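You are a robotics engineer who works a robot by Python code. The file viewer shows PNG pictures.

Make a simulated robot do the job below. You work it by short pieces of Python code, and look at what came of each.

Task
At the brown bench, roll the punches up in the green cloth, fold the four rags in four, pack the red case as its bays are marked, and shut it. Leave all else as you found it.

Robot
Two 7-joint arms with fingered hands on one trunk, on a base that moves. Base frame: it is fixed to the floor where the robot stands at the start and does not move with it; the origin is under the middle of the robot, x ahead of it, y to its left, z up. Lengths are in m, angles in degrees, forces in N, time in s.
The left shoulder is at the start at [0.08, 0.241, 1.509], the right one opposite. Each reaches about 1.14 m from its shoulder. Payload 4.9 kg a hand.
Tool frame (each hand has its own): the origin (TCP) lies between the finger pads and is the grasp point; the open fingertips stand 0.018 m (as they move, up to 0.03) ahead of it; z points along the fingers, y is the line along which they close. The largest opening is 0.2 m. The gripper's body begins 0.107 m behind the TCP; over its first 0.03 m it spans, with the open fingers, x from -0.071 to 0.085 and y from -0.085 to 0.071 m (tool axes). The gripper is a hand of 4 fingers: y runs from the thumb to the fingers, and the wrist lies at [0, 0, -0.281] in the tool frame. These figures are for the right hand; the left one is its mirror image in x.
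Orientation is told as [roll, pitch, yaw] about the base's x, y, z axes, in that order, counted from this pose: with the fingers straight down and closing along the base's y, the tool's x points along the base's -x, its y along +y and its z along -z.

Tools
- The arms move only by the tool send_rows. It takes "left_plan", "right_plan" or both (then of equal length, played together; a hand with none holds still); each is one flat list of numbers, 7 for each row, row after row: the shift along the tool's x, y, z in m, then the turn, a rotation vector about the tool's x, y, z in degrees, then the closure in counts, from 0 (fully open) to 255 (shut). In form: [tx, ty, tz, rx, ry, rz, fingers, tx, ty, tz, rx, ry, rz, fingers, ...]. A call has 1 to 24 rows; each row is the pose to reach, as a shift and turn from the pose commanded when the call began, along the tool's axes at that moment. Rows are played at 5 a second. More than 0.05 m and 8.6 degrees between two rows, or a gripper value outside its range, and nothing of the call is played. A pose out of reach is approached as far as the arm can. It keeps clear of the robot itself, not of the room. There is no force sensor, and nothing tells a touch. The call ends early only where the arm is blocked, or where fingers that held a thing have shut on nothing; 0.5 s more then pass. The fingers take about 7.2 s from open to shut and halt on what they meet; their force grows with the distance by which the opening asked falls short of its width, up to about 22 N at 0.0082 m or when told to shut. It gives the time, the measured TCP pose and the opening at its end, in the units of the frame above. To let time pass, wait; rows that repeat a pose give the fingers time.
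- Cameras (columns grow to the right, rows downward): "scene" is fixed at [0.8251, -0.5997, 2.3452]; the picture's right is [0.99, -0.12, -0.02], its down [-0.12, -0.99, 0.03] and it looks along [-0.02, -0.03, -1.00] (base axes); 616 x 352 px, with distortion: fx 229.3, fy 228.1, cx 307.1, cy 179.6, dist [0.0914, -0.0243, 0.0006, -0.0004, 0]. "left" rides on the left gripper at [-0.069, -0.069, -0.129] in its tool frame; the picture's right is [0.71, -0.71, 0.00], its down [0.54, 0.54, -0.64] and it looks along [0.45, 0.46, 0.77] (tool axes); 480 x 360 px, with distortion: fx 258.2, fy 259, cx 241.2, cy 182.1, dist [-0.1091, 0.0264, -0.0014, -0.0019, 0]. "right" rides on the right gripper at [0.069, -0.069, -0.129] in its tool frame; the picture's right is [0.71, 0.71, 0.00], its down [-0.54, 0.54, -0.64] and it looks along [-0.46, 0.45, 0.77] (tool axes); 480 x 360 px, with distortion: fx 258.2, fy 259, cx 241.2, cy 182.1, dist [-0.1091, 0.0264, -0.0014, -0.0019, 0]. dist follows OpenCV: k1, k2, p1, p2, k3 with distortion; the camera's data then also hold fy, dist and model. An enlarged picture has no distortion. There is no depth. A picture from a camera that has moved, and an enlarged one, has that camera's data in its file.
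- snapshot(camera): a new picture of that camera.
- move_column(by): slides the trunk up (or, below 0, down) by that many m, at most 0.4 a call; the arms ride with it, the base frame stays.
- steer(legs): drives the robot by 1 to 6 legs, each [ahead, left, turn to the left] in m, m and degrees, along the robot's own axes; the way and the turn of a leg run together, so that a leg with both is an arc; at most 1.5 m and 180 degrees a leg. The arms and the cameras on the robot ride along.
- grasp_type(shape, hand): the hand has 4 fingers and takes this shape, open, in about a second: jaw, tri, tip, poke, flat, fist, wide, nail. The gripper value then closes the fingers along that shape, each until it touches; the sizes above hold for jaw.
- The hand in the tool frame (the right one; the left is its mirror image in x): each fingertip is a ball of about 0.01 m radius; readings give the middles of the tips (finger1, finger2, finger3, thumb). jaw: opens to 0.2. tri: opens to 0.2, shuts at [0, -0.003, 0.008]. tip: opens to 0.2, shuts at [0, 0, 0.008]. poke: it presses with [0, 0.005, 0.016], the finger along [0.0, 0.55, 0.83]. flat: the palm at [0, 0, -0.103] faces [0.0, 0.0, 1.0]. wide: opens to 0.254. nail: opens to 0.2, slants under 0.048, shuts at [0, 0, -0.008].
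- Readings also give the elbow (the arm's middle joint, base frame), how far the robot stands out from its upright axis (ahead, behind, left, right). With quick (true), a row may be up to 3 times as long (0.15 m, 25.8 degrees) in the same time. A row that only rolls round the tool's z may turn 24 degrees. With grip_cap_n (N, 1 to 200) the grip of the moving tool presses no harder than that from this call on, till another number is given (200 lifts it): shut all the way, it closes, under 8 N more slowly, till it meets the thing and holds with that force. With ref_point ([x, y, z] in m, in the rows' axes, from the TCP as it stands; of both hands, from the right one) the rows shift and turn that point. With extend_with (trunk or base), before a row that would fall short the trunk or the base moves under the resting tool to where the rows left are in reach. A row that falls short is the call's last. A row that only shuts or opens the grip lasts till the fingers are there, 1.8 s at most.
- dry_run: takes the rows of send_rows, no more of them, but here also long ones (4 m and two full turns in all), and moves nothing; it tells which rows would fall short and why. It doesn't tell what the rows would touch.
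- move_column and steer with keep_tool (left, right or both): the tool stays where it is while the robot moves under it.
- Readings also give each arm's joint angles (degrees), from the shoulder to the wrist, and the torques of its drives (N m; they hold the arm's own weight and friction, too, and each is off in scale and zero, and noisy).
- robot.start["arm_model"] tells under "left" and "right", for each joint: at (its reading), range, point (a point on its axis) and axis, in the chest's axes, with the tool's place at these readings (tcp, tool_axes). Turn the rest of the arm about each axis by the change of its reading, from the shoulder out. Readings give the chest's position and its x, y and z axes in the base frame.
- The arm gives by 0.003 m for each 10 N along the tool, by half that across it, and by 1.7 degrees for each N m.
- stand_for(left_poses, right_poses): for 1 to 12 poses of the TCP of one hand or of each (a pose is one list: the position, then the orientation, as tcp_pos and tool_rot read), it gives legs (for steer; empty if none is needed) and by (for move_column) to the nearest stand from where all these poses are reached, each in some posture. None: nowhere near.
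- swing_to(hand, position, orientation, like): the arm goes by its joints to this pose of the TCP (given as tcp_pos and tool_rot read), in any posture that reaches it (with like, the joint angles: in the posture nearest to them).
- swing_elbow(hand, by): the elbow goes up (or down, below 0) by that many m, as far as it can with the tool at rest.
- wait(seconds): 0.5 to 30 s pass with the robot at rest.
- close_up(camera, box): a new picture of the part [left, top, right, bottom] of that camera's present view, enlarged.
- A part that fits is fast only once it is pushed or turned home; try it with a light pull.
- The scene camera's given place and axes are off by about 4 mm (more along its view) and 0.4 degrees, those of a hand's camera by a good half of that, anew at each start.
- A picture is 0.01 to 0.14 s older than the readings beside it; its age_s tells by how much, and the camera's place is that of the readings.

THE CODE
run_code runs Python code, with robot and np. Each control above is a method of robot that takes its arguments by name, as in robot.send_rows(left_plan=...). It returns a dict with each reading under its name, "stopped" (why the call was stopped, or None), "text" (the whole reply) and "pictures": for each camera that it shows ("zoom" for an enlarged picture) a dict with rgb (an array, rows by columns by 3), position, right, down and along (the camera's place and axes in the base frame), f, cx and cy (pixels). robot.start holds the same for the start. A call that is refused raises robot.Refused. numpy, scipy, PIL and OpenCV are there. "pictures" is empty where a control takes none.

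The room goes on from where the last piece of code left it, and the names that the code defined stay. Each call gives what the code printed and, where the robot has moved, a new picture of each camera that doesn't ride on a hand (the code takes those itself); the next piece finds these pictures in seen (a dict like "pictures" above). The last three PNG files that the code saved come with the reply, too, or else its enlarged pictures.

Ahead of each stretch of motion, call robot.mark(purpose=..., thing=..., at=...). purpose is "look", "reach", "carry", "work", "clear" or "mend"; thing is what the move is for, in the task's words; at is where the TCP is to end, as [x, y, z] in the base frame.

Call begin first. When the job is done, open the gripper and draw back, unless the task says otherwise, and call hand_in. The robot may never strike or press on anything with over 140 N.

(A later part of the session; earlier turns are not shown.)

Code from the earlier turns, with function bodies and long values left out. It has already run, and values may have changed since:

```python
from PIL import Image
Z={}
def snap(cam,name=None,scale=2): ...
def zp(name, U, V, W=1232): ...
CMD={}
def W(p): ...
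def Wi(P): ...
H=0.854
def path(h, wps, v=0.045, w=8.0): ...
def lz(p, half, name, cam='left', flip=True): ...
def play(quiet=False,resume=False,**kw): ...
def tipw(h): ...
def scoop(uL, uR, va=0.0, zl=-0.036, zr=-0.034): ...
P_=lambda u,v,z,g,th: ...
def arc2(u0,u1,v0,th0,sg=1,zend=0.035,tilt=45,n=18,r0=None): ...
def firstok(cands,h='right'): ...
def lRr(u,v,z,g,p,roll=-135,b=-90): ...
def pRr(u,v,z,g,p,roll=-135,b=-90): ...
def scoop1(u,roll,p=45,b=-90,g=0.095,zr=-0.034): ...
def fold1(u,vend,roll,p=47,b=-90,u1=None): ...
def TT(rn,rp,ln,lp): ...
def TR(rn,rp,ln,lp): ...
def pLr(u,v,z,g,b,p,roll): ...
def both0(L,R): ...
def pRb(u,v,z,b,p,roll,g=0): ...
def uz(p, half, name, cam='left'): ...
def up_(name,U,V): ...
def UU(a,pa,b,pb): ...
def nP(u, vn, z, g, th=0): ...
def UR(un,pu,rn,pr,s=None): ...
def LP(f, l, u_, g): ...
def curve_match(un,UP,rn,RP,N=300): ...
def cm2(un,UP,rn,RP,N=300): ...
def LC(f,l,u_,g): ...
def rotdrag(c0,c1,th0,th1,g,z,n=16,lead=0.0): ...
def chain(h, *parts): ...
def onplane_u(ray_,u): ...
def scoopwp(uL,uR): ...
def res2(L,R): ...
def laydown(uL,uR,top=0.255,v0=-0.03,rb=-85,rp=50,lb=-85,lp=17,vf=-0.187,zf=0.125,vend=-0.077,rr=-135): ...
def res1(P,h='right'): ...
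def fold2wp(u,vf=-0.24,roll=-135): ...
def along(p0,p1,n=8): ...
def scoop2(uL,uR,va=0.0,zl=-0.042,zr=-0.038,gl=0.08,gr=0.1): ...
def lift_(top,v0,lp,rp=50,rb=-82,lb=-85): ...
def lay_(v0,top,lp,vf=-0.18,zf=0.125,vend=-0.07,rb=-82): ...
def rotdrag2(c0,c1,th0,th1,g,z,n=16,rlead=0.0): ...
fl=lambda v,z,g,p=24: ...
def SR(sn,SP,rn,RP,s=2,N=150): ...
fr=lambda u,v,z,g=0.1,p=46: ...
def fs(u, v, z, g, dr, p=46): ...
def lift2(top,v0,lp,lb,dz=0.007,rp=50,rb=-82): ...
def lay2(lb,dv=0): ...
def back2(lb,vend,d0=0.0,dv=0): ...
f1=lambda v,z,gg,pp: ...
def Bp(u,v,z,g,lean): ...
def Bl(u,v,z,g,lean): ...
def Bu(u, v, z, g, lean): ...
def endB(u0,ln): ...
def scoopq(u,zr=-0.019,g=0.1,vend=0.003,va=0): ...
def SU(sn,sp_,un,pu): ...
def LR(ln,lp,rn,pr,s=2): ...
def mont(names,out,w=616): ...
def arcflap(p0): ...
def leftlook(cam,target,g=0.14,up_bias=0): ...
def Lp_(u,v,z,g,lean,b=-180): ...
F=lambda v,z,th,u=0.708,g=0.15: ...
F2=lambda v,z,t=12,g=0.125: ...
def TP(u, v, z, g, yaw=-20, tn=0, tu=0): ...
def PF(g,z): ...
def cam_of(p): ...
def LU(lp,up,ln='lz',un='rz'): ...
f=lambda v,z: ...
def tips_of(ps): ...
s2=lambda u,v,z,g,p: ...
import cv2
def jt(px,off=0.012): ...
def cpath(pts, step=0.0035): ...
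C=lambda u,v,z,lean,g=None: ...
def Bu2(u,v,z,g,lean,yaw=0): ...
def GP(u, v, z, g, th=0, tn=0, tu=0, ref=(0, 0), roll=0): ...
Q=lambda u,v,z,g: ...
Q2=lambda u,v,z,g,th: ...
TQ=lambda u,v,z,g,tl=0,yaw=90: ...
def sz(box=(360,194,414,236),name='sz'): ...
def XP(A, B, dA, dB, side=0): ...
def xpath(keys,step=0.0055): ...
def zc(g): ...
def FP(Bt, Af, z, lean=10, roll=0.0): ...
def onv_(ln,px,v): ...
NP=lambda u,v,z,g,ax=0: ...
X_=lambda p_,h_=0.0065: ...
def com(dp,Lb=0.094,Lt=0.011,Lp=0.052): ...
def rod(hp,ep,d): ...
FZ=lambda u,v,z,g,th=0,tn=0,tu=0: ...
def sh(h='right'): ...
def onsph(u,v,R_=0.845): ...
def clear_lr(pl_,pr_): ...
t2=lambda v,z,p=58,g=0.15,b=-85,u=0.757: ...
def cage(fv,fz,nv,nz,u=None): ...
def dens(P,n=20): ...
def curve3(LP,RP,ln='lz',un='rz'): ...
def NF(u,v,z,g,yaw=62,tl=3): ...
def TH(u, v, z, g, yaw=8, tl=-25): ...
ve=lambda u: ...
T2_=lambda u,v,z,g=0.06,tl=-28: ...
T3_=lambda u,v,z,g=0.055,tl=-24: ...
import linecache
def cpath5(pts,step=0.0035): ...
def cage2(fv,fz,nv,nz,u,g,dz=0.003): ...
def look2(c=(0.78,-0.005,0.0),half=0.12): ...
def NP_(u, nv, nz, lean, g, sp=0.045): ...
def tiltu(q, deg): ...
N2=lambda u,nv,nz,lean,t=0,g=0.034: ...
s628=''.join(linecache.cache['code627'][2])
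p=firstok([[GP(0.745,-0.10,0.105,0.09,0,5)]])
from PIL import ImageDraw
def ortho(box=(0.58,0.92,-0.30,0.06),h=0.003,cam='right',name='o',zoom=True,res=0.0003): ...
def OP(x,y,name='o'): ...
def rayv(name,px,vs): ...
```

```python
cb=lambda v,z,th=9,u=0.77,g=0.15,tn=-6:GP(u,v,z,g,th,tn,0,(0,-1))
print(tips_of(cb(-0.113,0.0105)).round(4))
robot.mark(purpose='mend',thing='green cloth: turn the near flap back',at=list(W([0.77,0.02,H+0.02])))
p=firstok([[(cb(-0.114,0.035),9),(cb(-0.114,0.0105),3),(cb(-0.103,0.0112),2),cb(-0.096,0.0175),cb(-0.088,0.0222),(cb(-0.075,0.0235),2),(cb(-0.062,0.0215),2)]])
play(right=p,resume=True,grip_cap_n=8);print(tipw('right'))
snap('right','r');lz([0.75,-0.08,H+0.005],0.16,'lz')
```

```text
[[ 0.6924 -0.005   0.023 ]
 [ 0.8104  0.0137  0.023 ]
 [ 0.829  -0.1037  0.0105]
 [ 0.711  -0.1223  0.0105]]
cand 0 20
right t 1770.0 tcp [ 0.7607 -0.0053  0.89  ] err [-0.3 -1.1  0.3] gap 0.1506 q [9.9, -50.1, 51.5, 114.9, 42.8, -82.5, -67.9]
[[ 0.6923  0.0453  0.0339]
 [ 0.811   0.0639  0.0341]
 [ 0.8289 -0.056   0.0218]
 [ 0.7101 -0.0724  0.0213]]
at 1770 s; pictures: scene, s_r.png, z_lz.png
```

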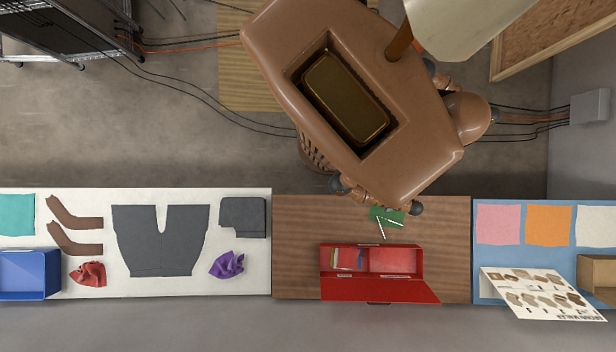

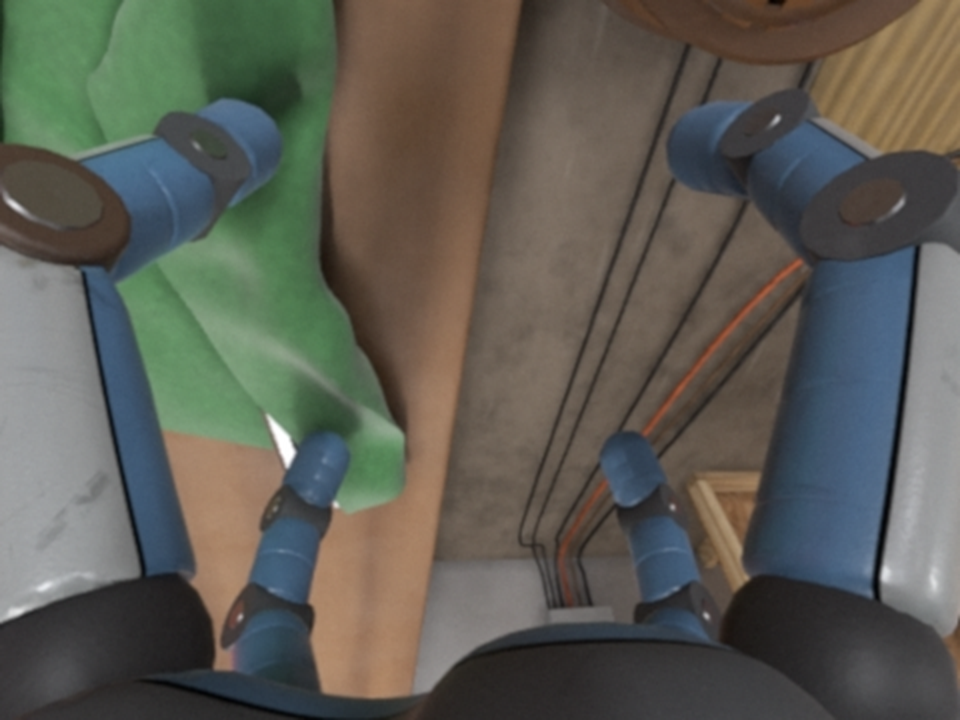

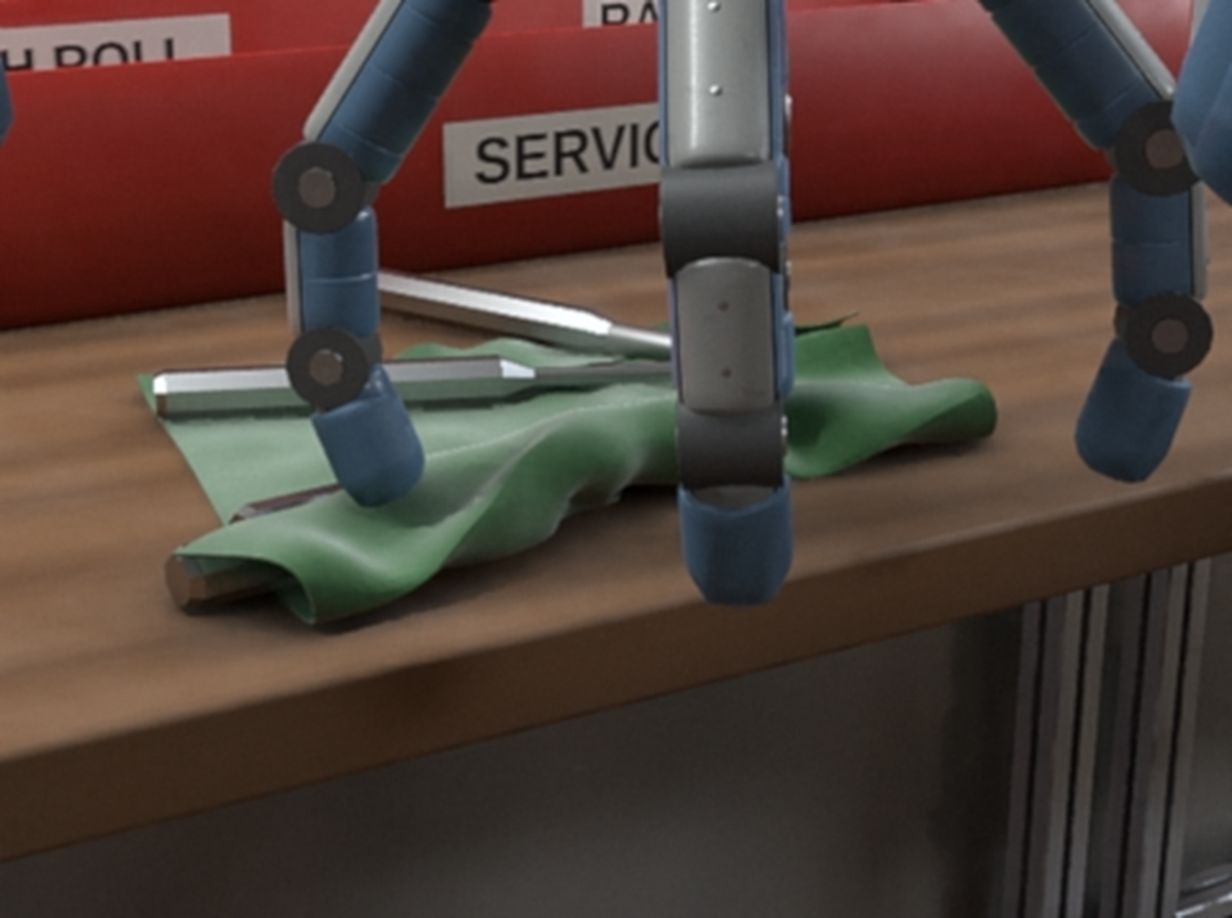

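```python
p=firstok([[(cb(-0.054,0.0145),1),(cb(-0.046,0.0098),1),(cb(-0.034,0.008),2),(cb(-0.02,0.0072),2)]])
play(right=p,resume=True);print(tipw('right'))
snap('right','r');lz([0.75,-0.06,H+0.005],0.16,'lz')
```

```text
cand 0 6
right t 1771.6 tcp [0.7608 0.0375 0.8755] err [-0.1 -0.3  0.1] gap 0.1497 q [12.6, -49.2, 45.4, 117.0, 38.6, -81.4, -65.0]
[[ 0.6922  0.0879  0.0194]
 [ 0.8108  0.1069  0.0196]
 [ 0.8287 -0.013   0.0076]
 [ 0.7099 -0.0295  0.007 ]]
at 1772 s; pictures: scene, s_r.png, z_lz.png
```

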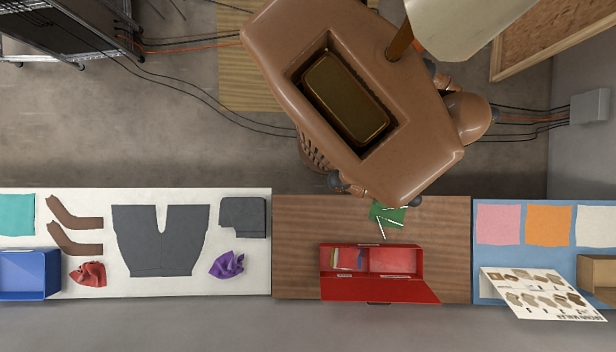

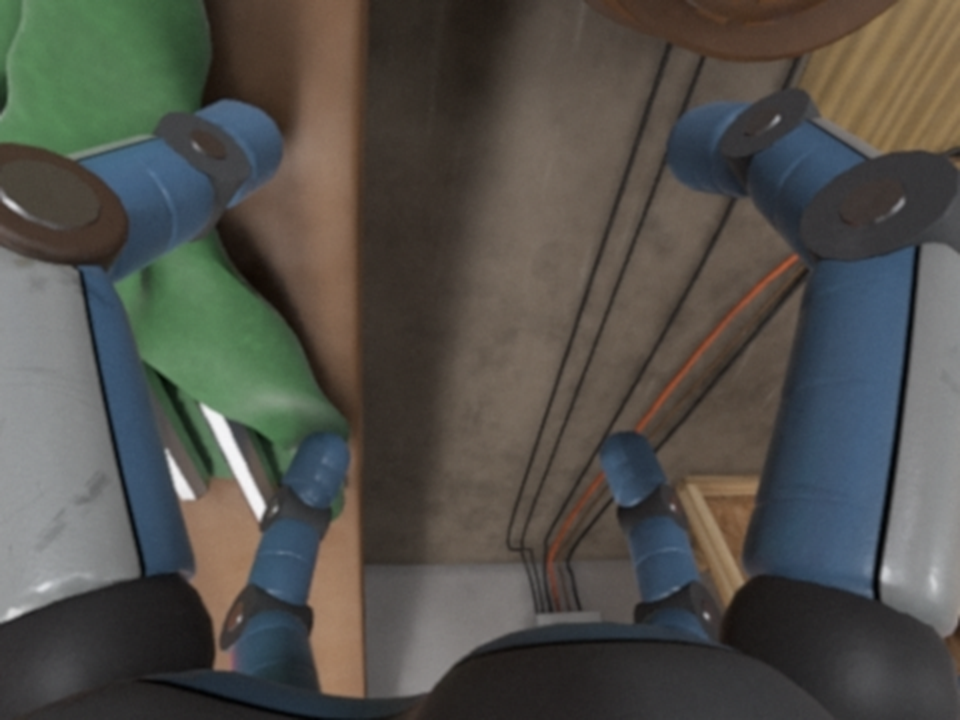

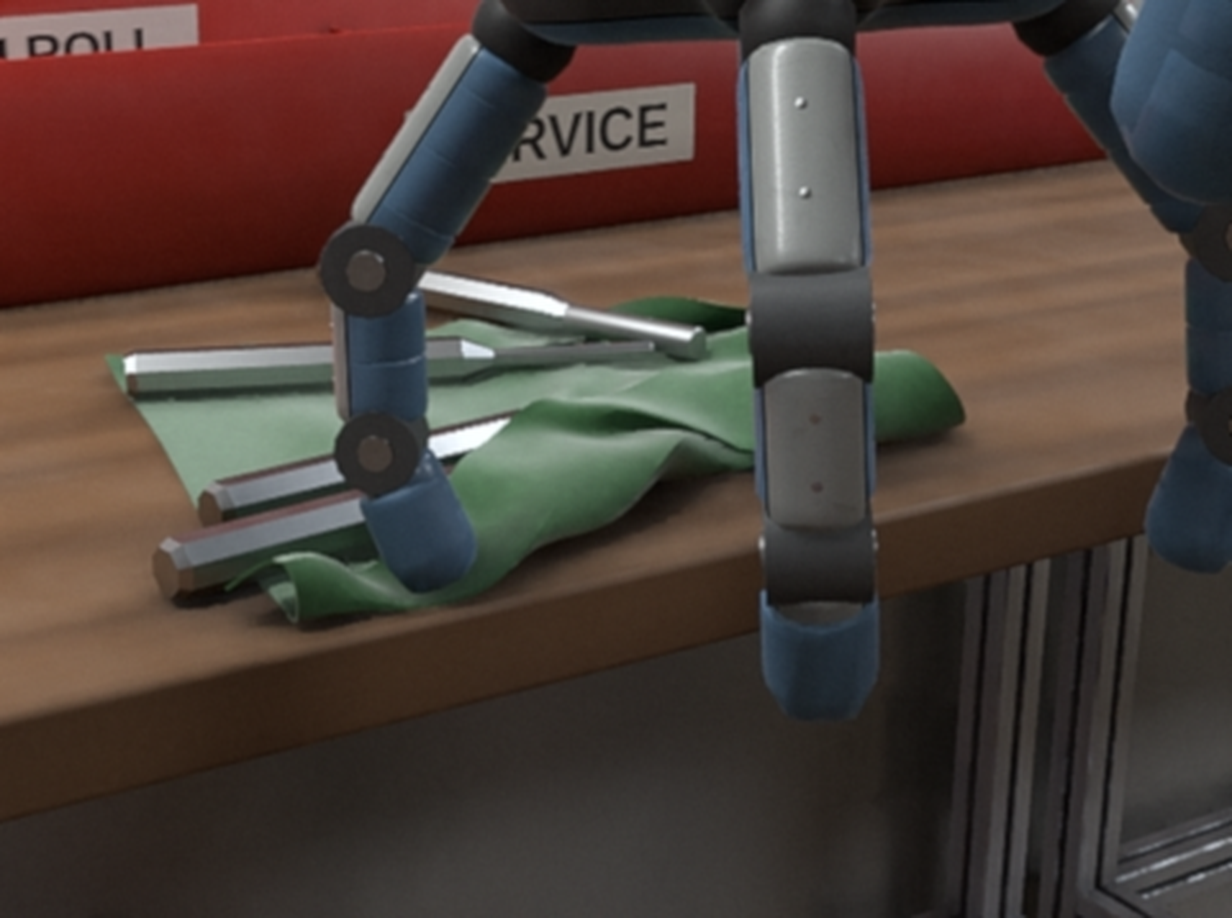

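```python
p=firstok([[(cb(-0.016,0.014),1),(cb(-0.02,0.04),1),GP(0.705,-0.075,0.10,0.12,3,0)]])
play(right=p,resume=True);print(cam_of(CMD['right']))
ortho((0.58,0.92,-0.24,0.04),0.005);lz([0.75,-0.08,H+0.005],0.16,'lz');sz((355,190,425,248))
```

```text
cand 0 6
right t 1773.4 tcp [ 0.7042 -0.0757  0.9619] err [-0.9 -0.6 -0.1] gap 0.1212 q [14.4, -57.9, 57.6, 120.8, 46.3, -82.9, -67.1]
(array([ 0.608, -0.08 ,  0.237]), array([ 0.64,  0.03, -0.77]))
at 1773 s; pictures: scene, z_o.png, z_lz.png, z_sz.png
```

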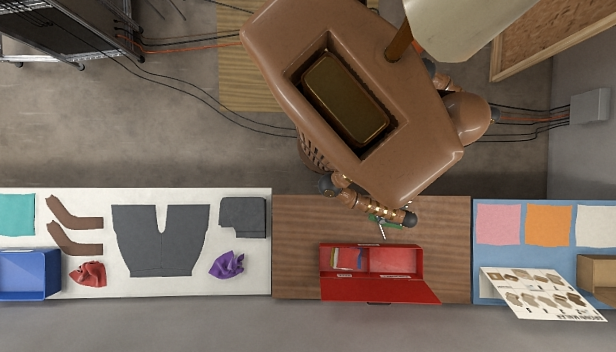

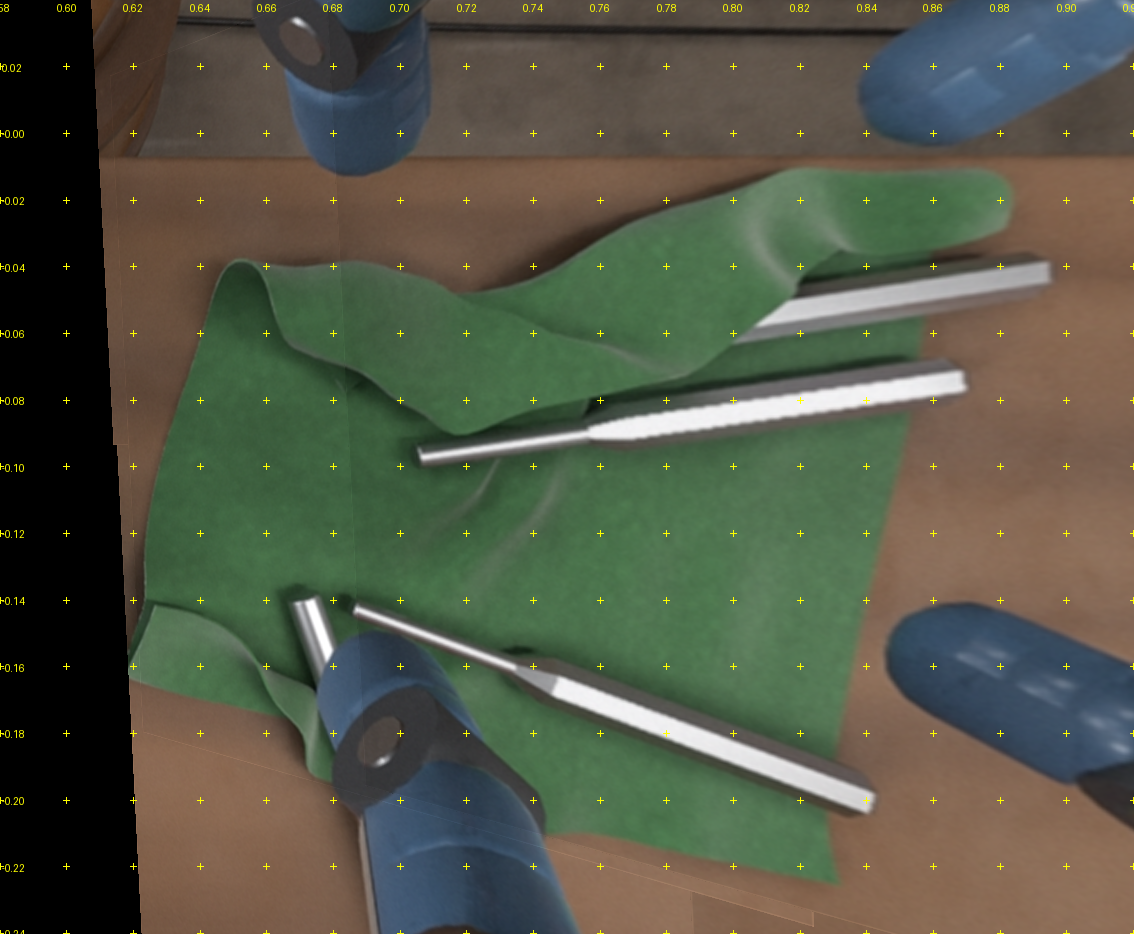

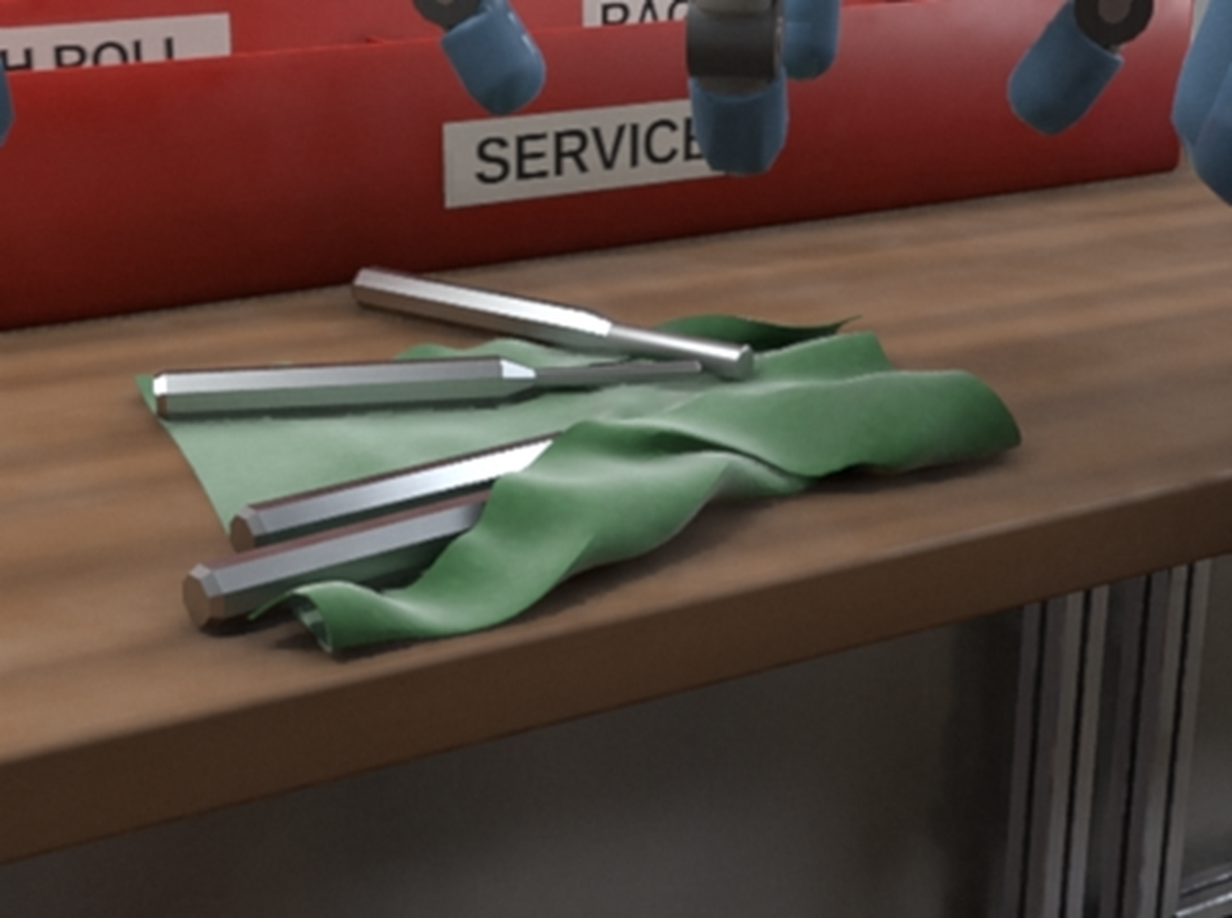

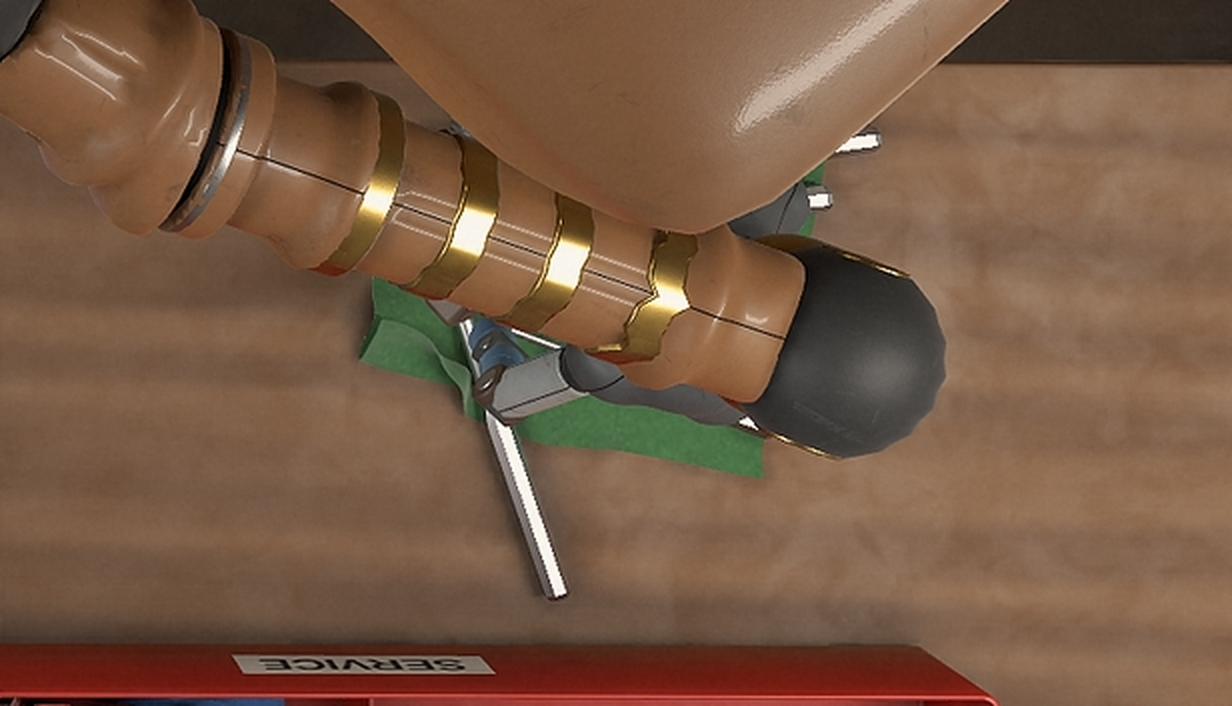

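```python
c2=lambda u,v,z,th=-18,g=0.06,tn=-18:GP(u,v,z,g,th,tn,0,(0,-1))
print(tips_of(c2(0.694,-0.067,0.0095)).round(4))
p=firstok([[(c2(0.694,-0.068,0.04),11),(c2(0.694,-0.067,0.0092),3),(c2(0.699,-0.038,0.0082,-12),4),(c2(0.703,-0.012,0.0072,-6),4)]])
play(right=p,resume=True);print(tipw('right'))
snap('right','r');lz([0.75,-0.06,H+0.005],0.16,'lz')
```

```text
[[ 0.6839 -0.0078  0.0268]
 [ 0.737  -0.0251  0.0268]
 [ 0.7206 -0.0756  0.0095]
 [ 0.6674 -0.0584  0.0095]]
cand 0 22
right t 1778.3 tcp [0.7049 0.0113 0.8778] err [-0.7 -0.6  0.4] gap 0.0558 q [14.5, -53.7, 51.3, 109.3, 58.2, -79.1, -65.4]
[[ 0.6823  0.0409  0.0255]
 [ 0.7323  0.0342  0.0246]
 [ 0.7262 -0.0127  0.0087]
 [ 0.6772 -0.0088  0.0101]]
at 1778 s; pictures: scene, s_r.png, z_lz.png
```

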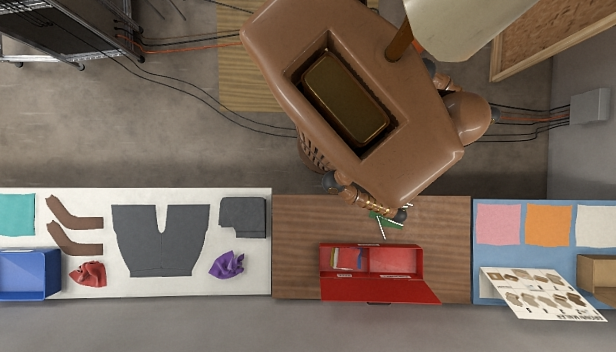

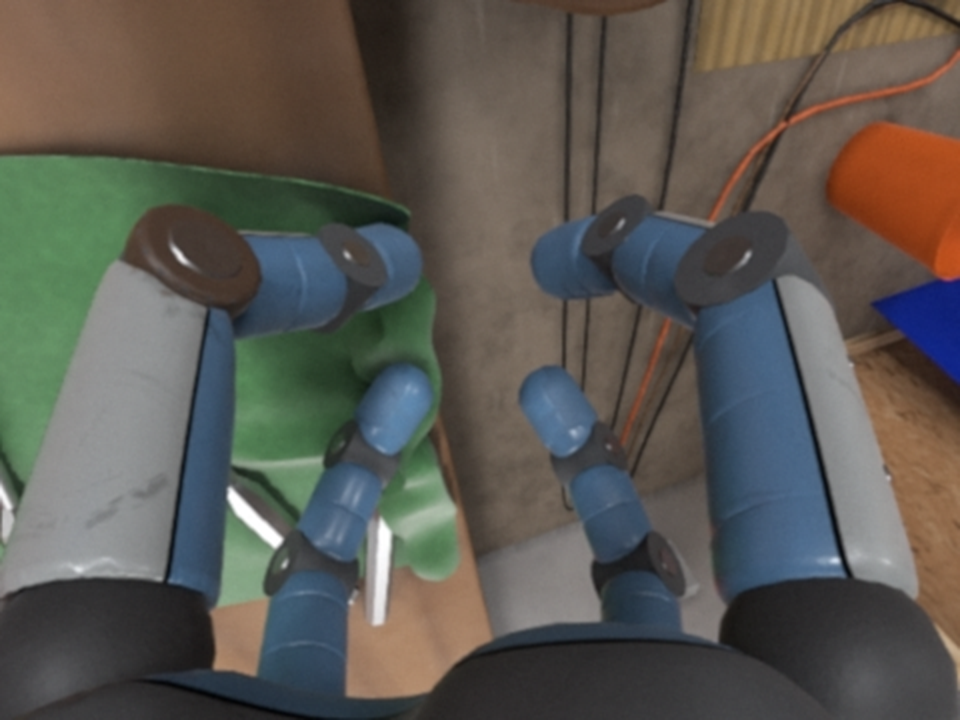

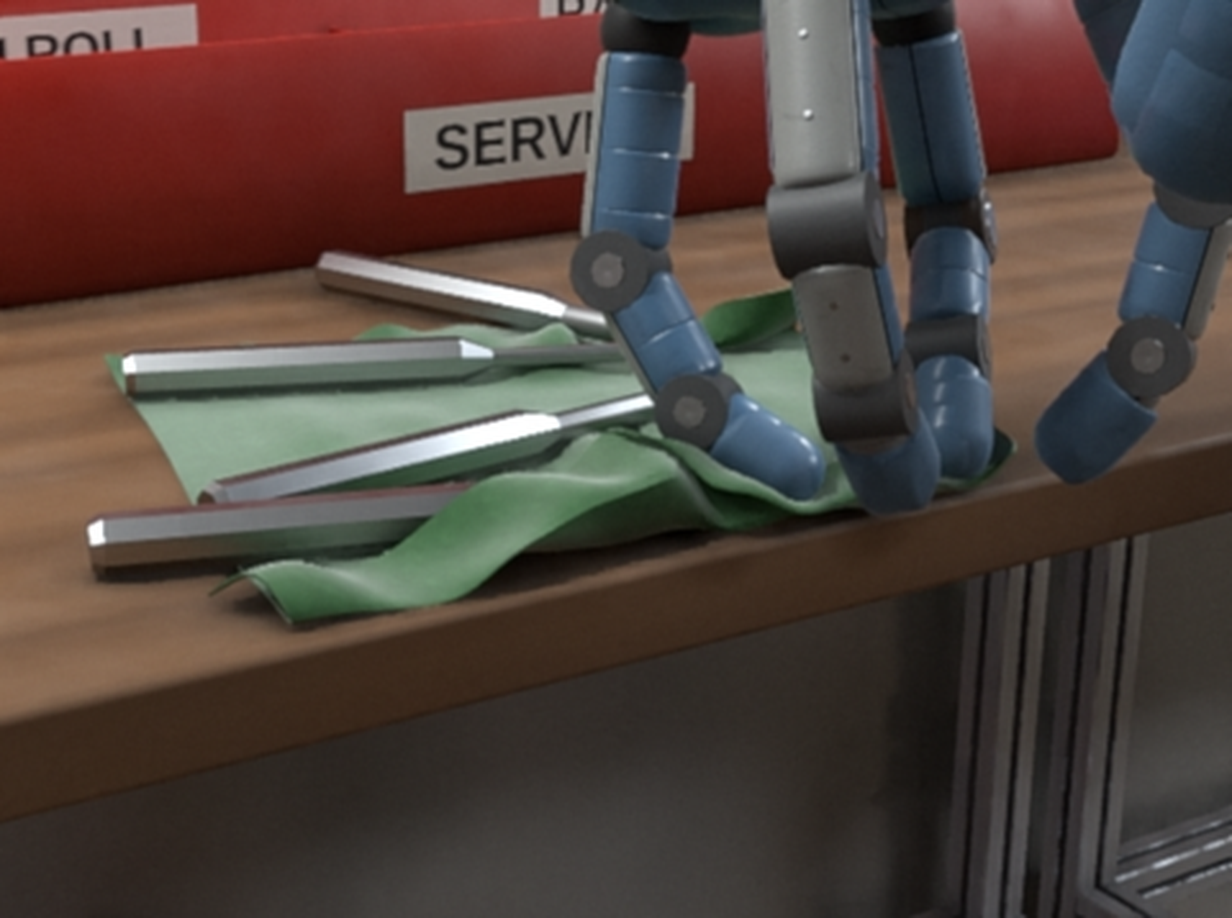

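```python
p=firstok([[(c2(0.703,-0.008,0.018,-6),1),(c2(0.706,-0.014,0.045,-4,0.065,-12),1),GP(0.73,-0.075,0.10,0.10,0,0)]])
play(right=p,resume=True);print(cam_of(CMD['right']))
ortho((0.60,0.94,-0.24,0.04),0.004);lz([0.75,-0.06,H+0.005],0.16,'lz')
```

```text
cand 0 5
right t 1779.9 tcp [ 0.7294 -0.0752  0.9617] err [-0.6 -0.2 -0.3] gap 0.0972 q [14.1, -52.0, 60.3, 119.9, 43.4, -88.2, -65.9]
(array([ 0.632, -0.075,  0.237]), array([ 0.64, -0.01, -0.77]))
at 1780 s; pictures: scene, z_o.png, z_lz.png
```

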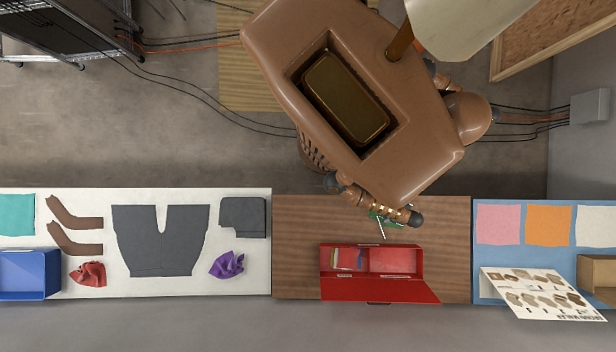

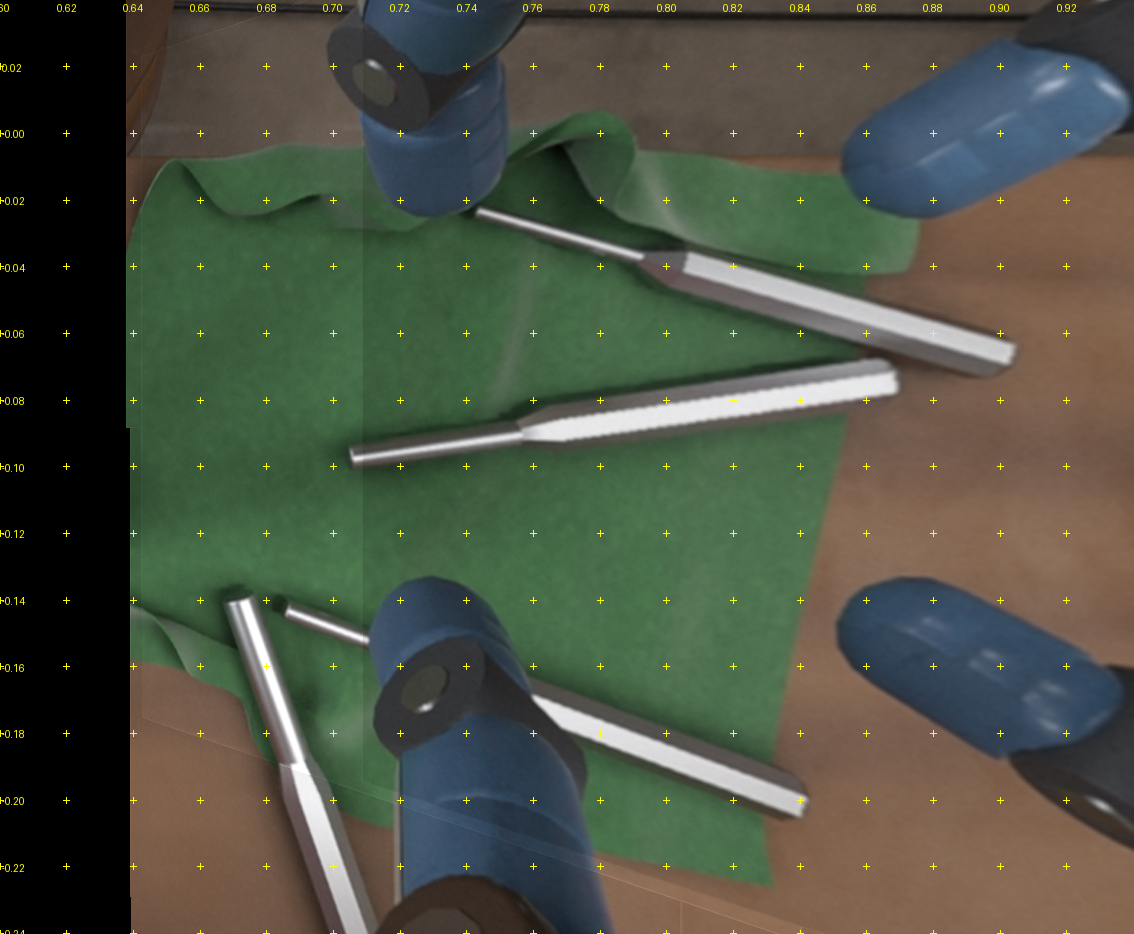

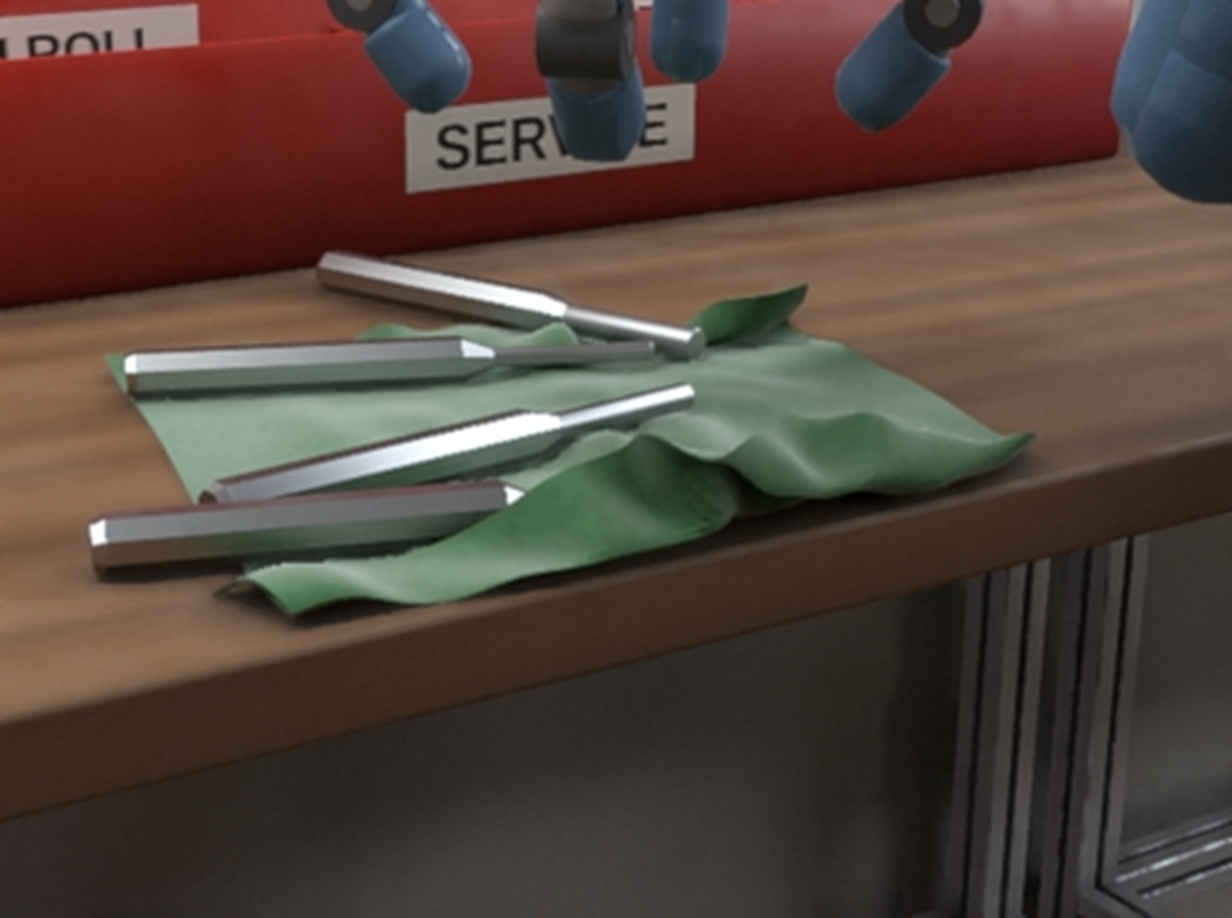

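```python
def approach(u,v,th,g=0.035,z=0.0098,zh=0.032,tn=0,n=0):
    return [(GP(u,v,zh,g+0.002,th,tn),n),(GP(u,v,0.018,g,th,tn),2)]
robot.mark(purpose='reach',thing='punch',at=list(W([0.802,-0.08,H+0.018])))
p=firstok([approach(0.802,-0.080,9,n=11)])
play(right=p,resume=True);print(tipw('right'))
ortho((0.72,0.92,-0.14,-0.0),0.005,res=0.00018)
```

```text
cand 0 13
right t 1783.0 tcp [ 0.8012 -0.0806  0.8791] err [-0.8 -0.5 -0.9] gap 0.0366 q [2.5, -46.3, 59.9, 106.8, 39.3, -81.3, -71.1]
[[ 0.7827 -0.0681  0.0193]
 [ 0.8158 -0.0597  0.0193]
 [ 0.8208 -0.0954  0.019 ]
 [ 0.7873 -0.1013  0.0186]]
at 1783 s; pictures: scene, z_o.png
```

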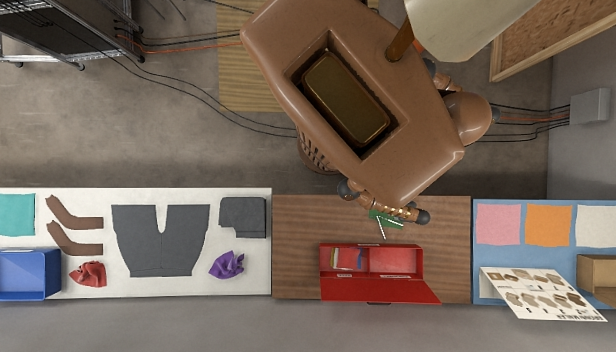

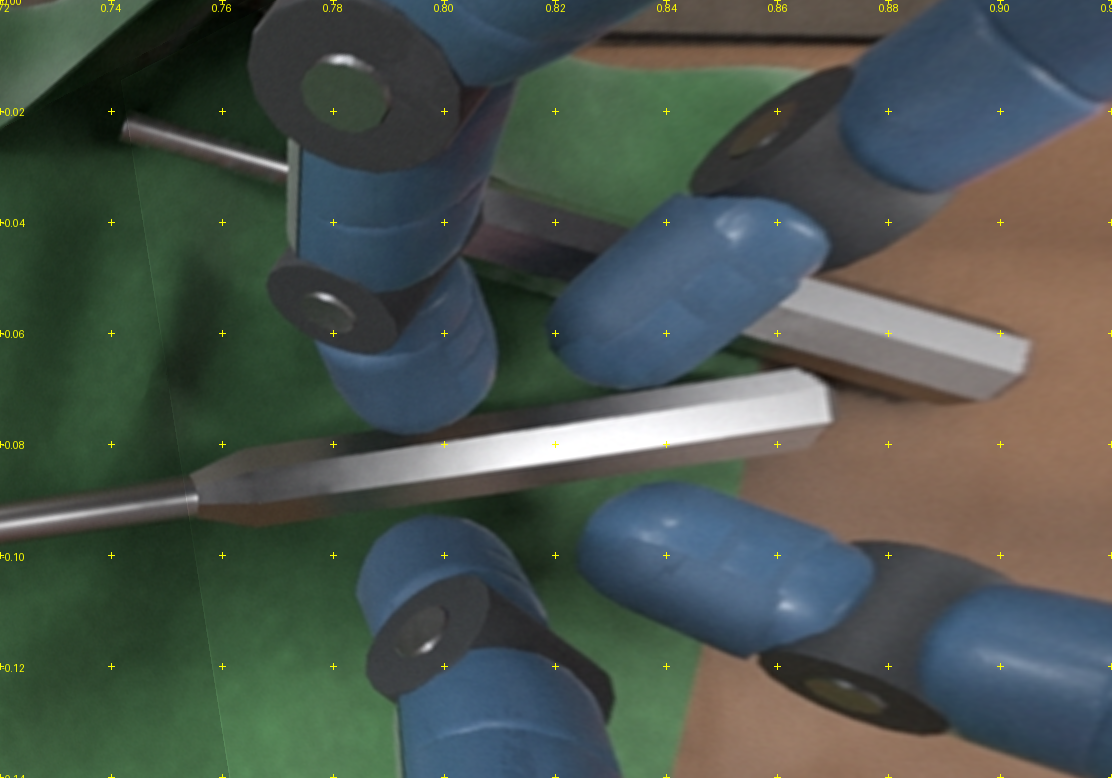

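```python
play(right=path('right',[(GP(0.802,-0.0798,0.0098,0.035,9),2)]),resume=True,quiet=True)
play(right=[GP(0.802,-0.0798,0.0098,0.0,9)],grip_cap_n=11);print(tipw('right'))
robot.mark(purpose='carry',thing='punch on to the middle of the green cloth',at=list(W([0.755,-0.091,H+0.018])))
p=firstok([[(GP(0.802,-0.0805,0.018,0.0,8),2),(GP(0.78,-0.087,0.022,0.0,-1),3),(GP(0.755,-0.091,0.018,0.0,-9),3),(GP(0.755,-0.091,0.0105,0.0,-9),2)]])
play(right=p);print(tipw('right'))
lz([0.76,-0.09,H+0.005],0.14,'lz');ortho((0.66,0.90,-0.17,-0.01),0.005,res=0.0002)
```

```text
right t 1785.2 tcp [ 0.8017 -0.0807  0.8733] err [-0.4 -0.9  1.5] gap 0.0165 q [2.3, -46.0, 59.7, 106.0, 39.0, -80.7, -71.3]
[[ 0.7914 -0.0676  0.0125]
 [ 0.8082 -0.0653  0.013 ]
 [ 0.8116 -0.092   0.0136]
 [ 0.7929 -0.0919  0.014 ]]
cand 0 10
right t 1787.5 tcp [ 0.7543 -0.0915  0.8744] err [-0.8 -0.4  1.9] gap 0.0162 q [11.4, -44.6, 59.4, 107.0, 37.5, -82.2, -61.1]
[[ 0.7487 -0.0768  0.0141]
 [ 0.7635 -0.0807  0.0141]
 [ 0.7587 -0.1046  0.0145]
 [ 0.7442 -0.0989  0.0143]]
at 1788 s; pictures: scene, z_lz.png, z_o.png
```

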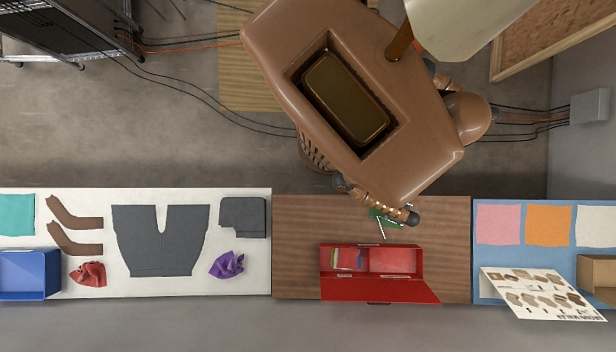

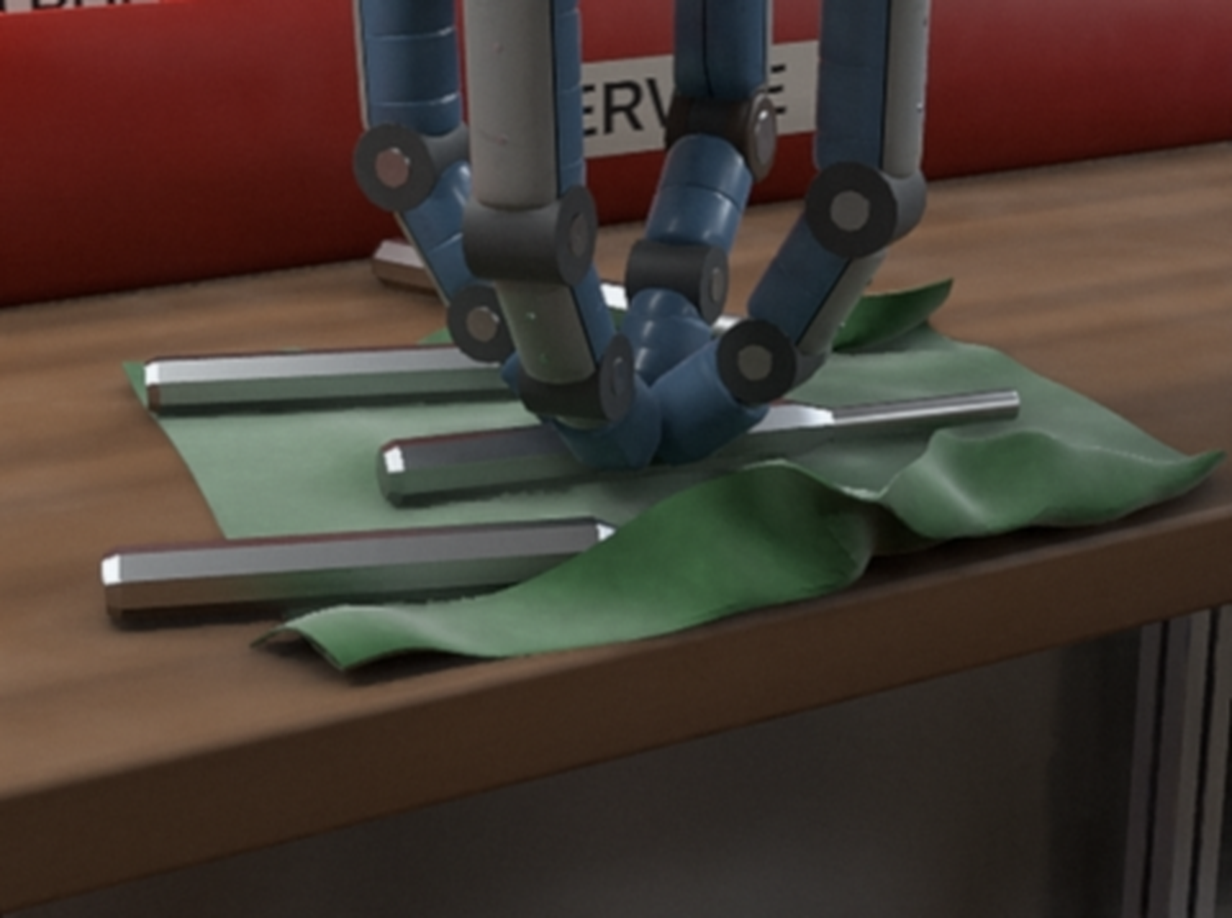

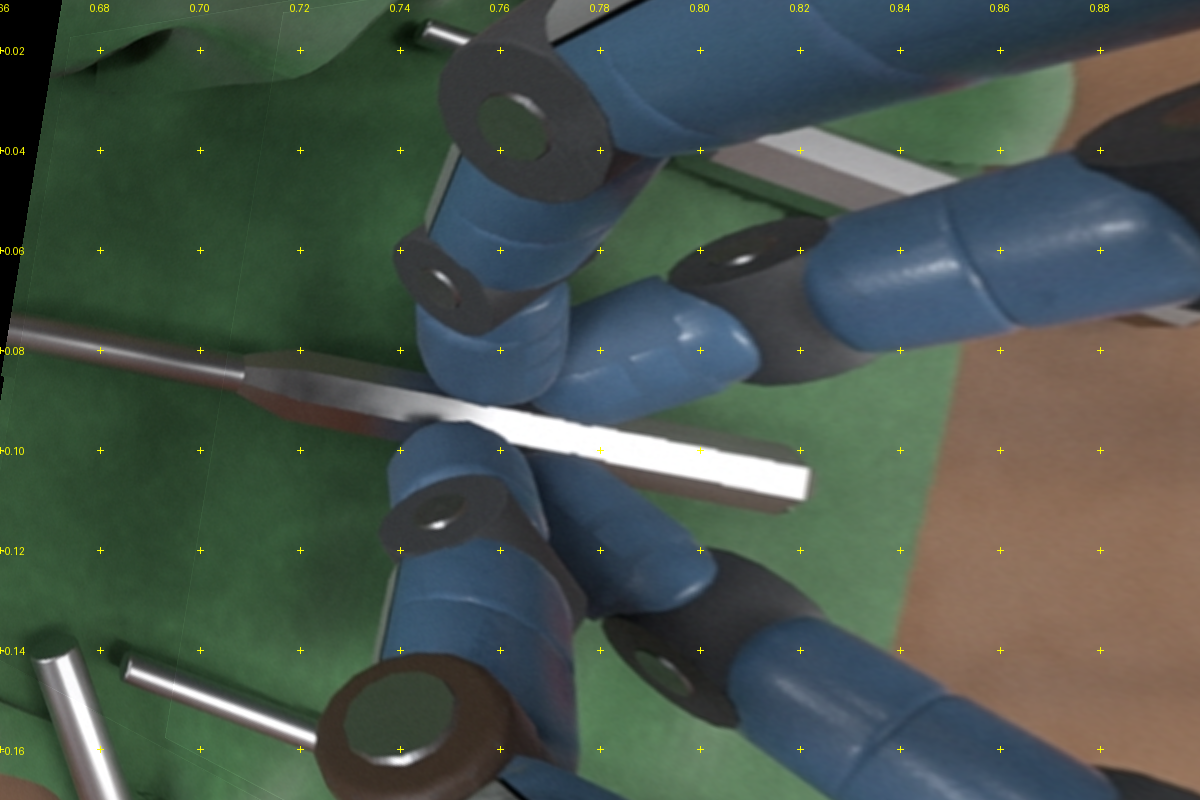

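```python
robot.mark(purpose='reach',thing='punch',at=list(W([0.84,-0.05,H+0.018])))
play(right=[GP(0.755,-0.091,0.013,0.034,-9)],resume=True,quiet=True)
p=firstok([[(GP(0.757,-0.091,0.032,0.04,-9),2),(GP(0.815,-0.05,0.05,0.05,-16),3)]])
play(right=p,resume=True)
ortho((0.70,0.94,-0.14,0.02),0.005,res=0.0002)
```

```text
cand 0 5
right t 1789.8 tcp [ 0.8151 -0.0499  0.9114] err [ 0.1  0.1 -0.6] gap 0.0498 q [8.5, -39.8, 60.4, 113.6, 33.7, -91.0, -47.9]
at 1790 s; pictures: scene, z_o.png
```

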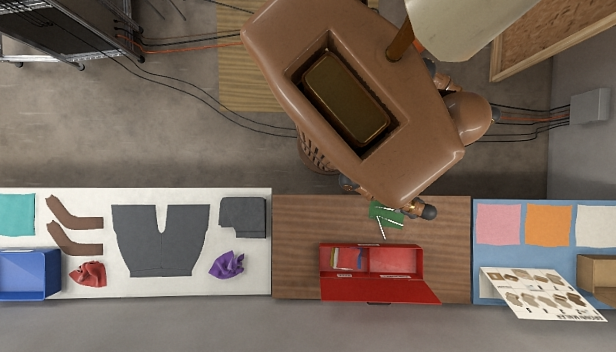

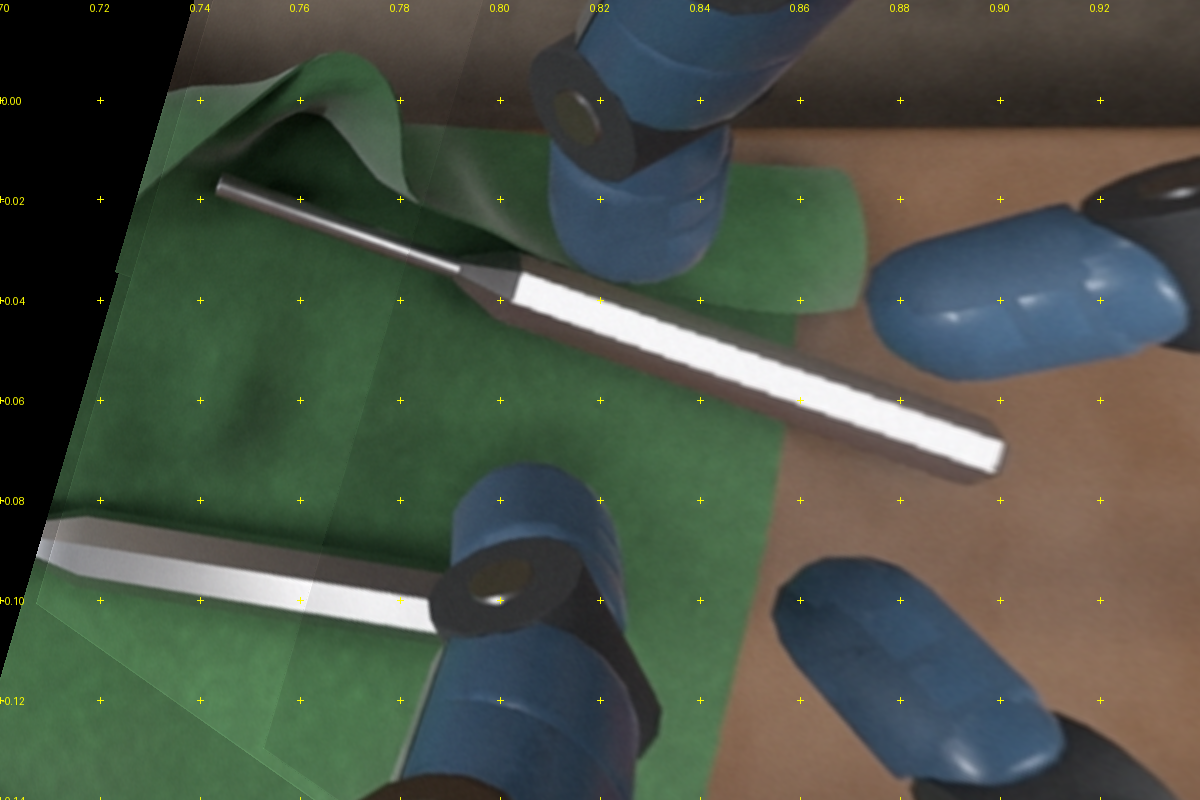

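```python
p=firstok([[(GP(0.838,-0.0487,0.028,0.037,-19.6),3),(GP(0.838,-0.0487,0.008,0.035,-19.6),3)]])
play(right=p,resume=True);print(tipw('right'))
play(right=[GP(0.838,-0.0487,0.008,0.0,-19.6)],grip_cap_n=11);print(tipw('right'))
robot.mark(purpose='carry',thing='punch on to the middle of the green cloth',at=list(W([0.762,-0.06,H+0.018])))
p=firstok([[(GP(0.836,-0.052,0.016,0.0,-18),2),(GP(0.825,-0.06,0.02,0.0,-14),2)]])
play(right=p);print(tipw('right'))
lz([0.79,-0.06,H+0.005],0.13,'lz')
```

```text
cand 0 6
right t 1791.4 tcp [ 0.8373 -0.0492  0.8699] err [-0.7 -0.4 -0.1] gap 0.0363 q [6.1, -36.0, 60.7, 107.0, 30.9, -87.8, -45.9]
[[ 0.8286 -0.0305  0.0112]
 [ 0.8573 -0.0392  0.0105]
 [ 0.8464 -0.0679  0.011 ]
 [ 0.8157 -0.0595  0.0094]]
right t 1793.0 tcp [ 0.8379 -0.049   0.8712] err [-0.1 -0.2  1.2] gap 0.0192 q [5.9, -36.0, 60.9, 107.1, 31.0, -87.9, -45.9]
[[ 0.8349 -0.0327  0.0111]
 [ 0.8491 -0.0397  0.0122]
 [ 0.8404 -0.0626  0.0119]
 [ 0.8221 -0.0561  0.0103]]
cand 0 4
right t 1794.3 tcp [ 0.8245 -0.0606  0.8812] err [-0.6 -0.5 -0.8] gap 0.0171 q [5.6, -38.9, 61.4, 108.0, 33.6, -87.5, -51.0]
[[ 0.8199 -0.0446  0.0212]
 [ 0.8357 -0.0493  0.0218]
 [ 0.8274 -0.0737  0.0215]
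 [ 0.8128 -0.068   0.0217]]
at 1794 s; pictures: scene, z_lz.png
```

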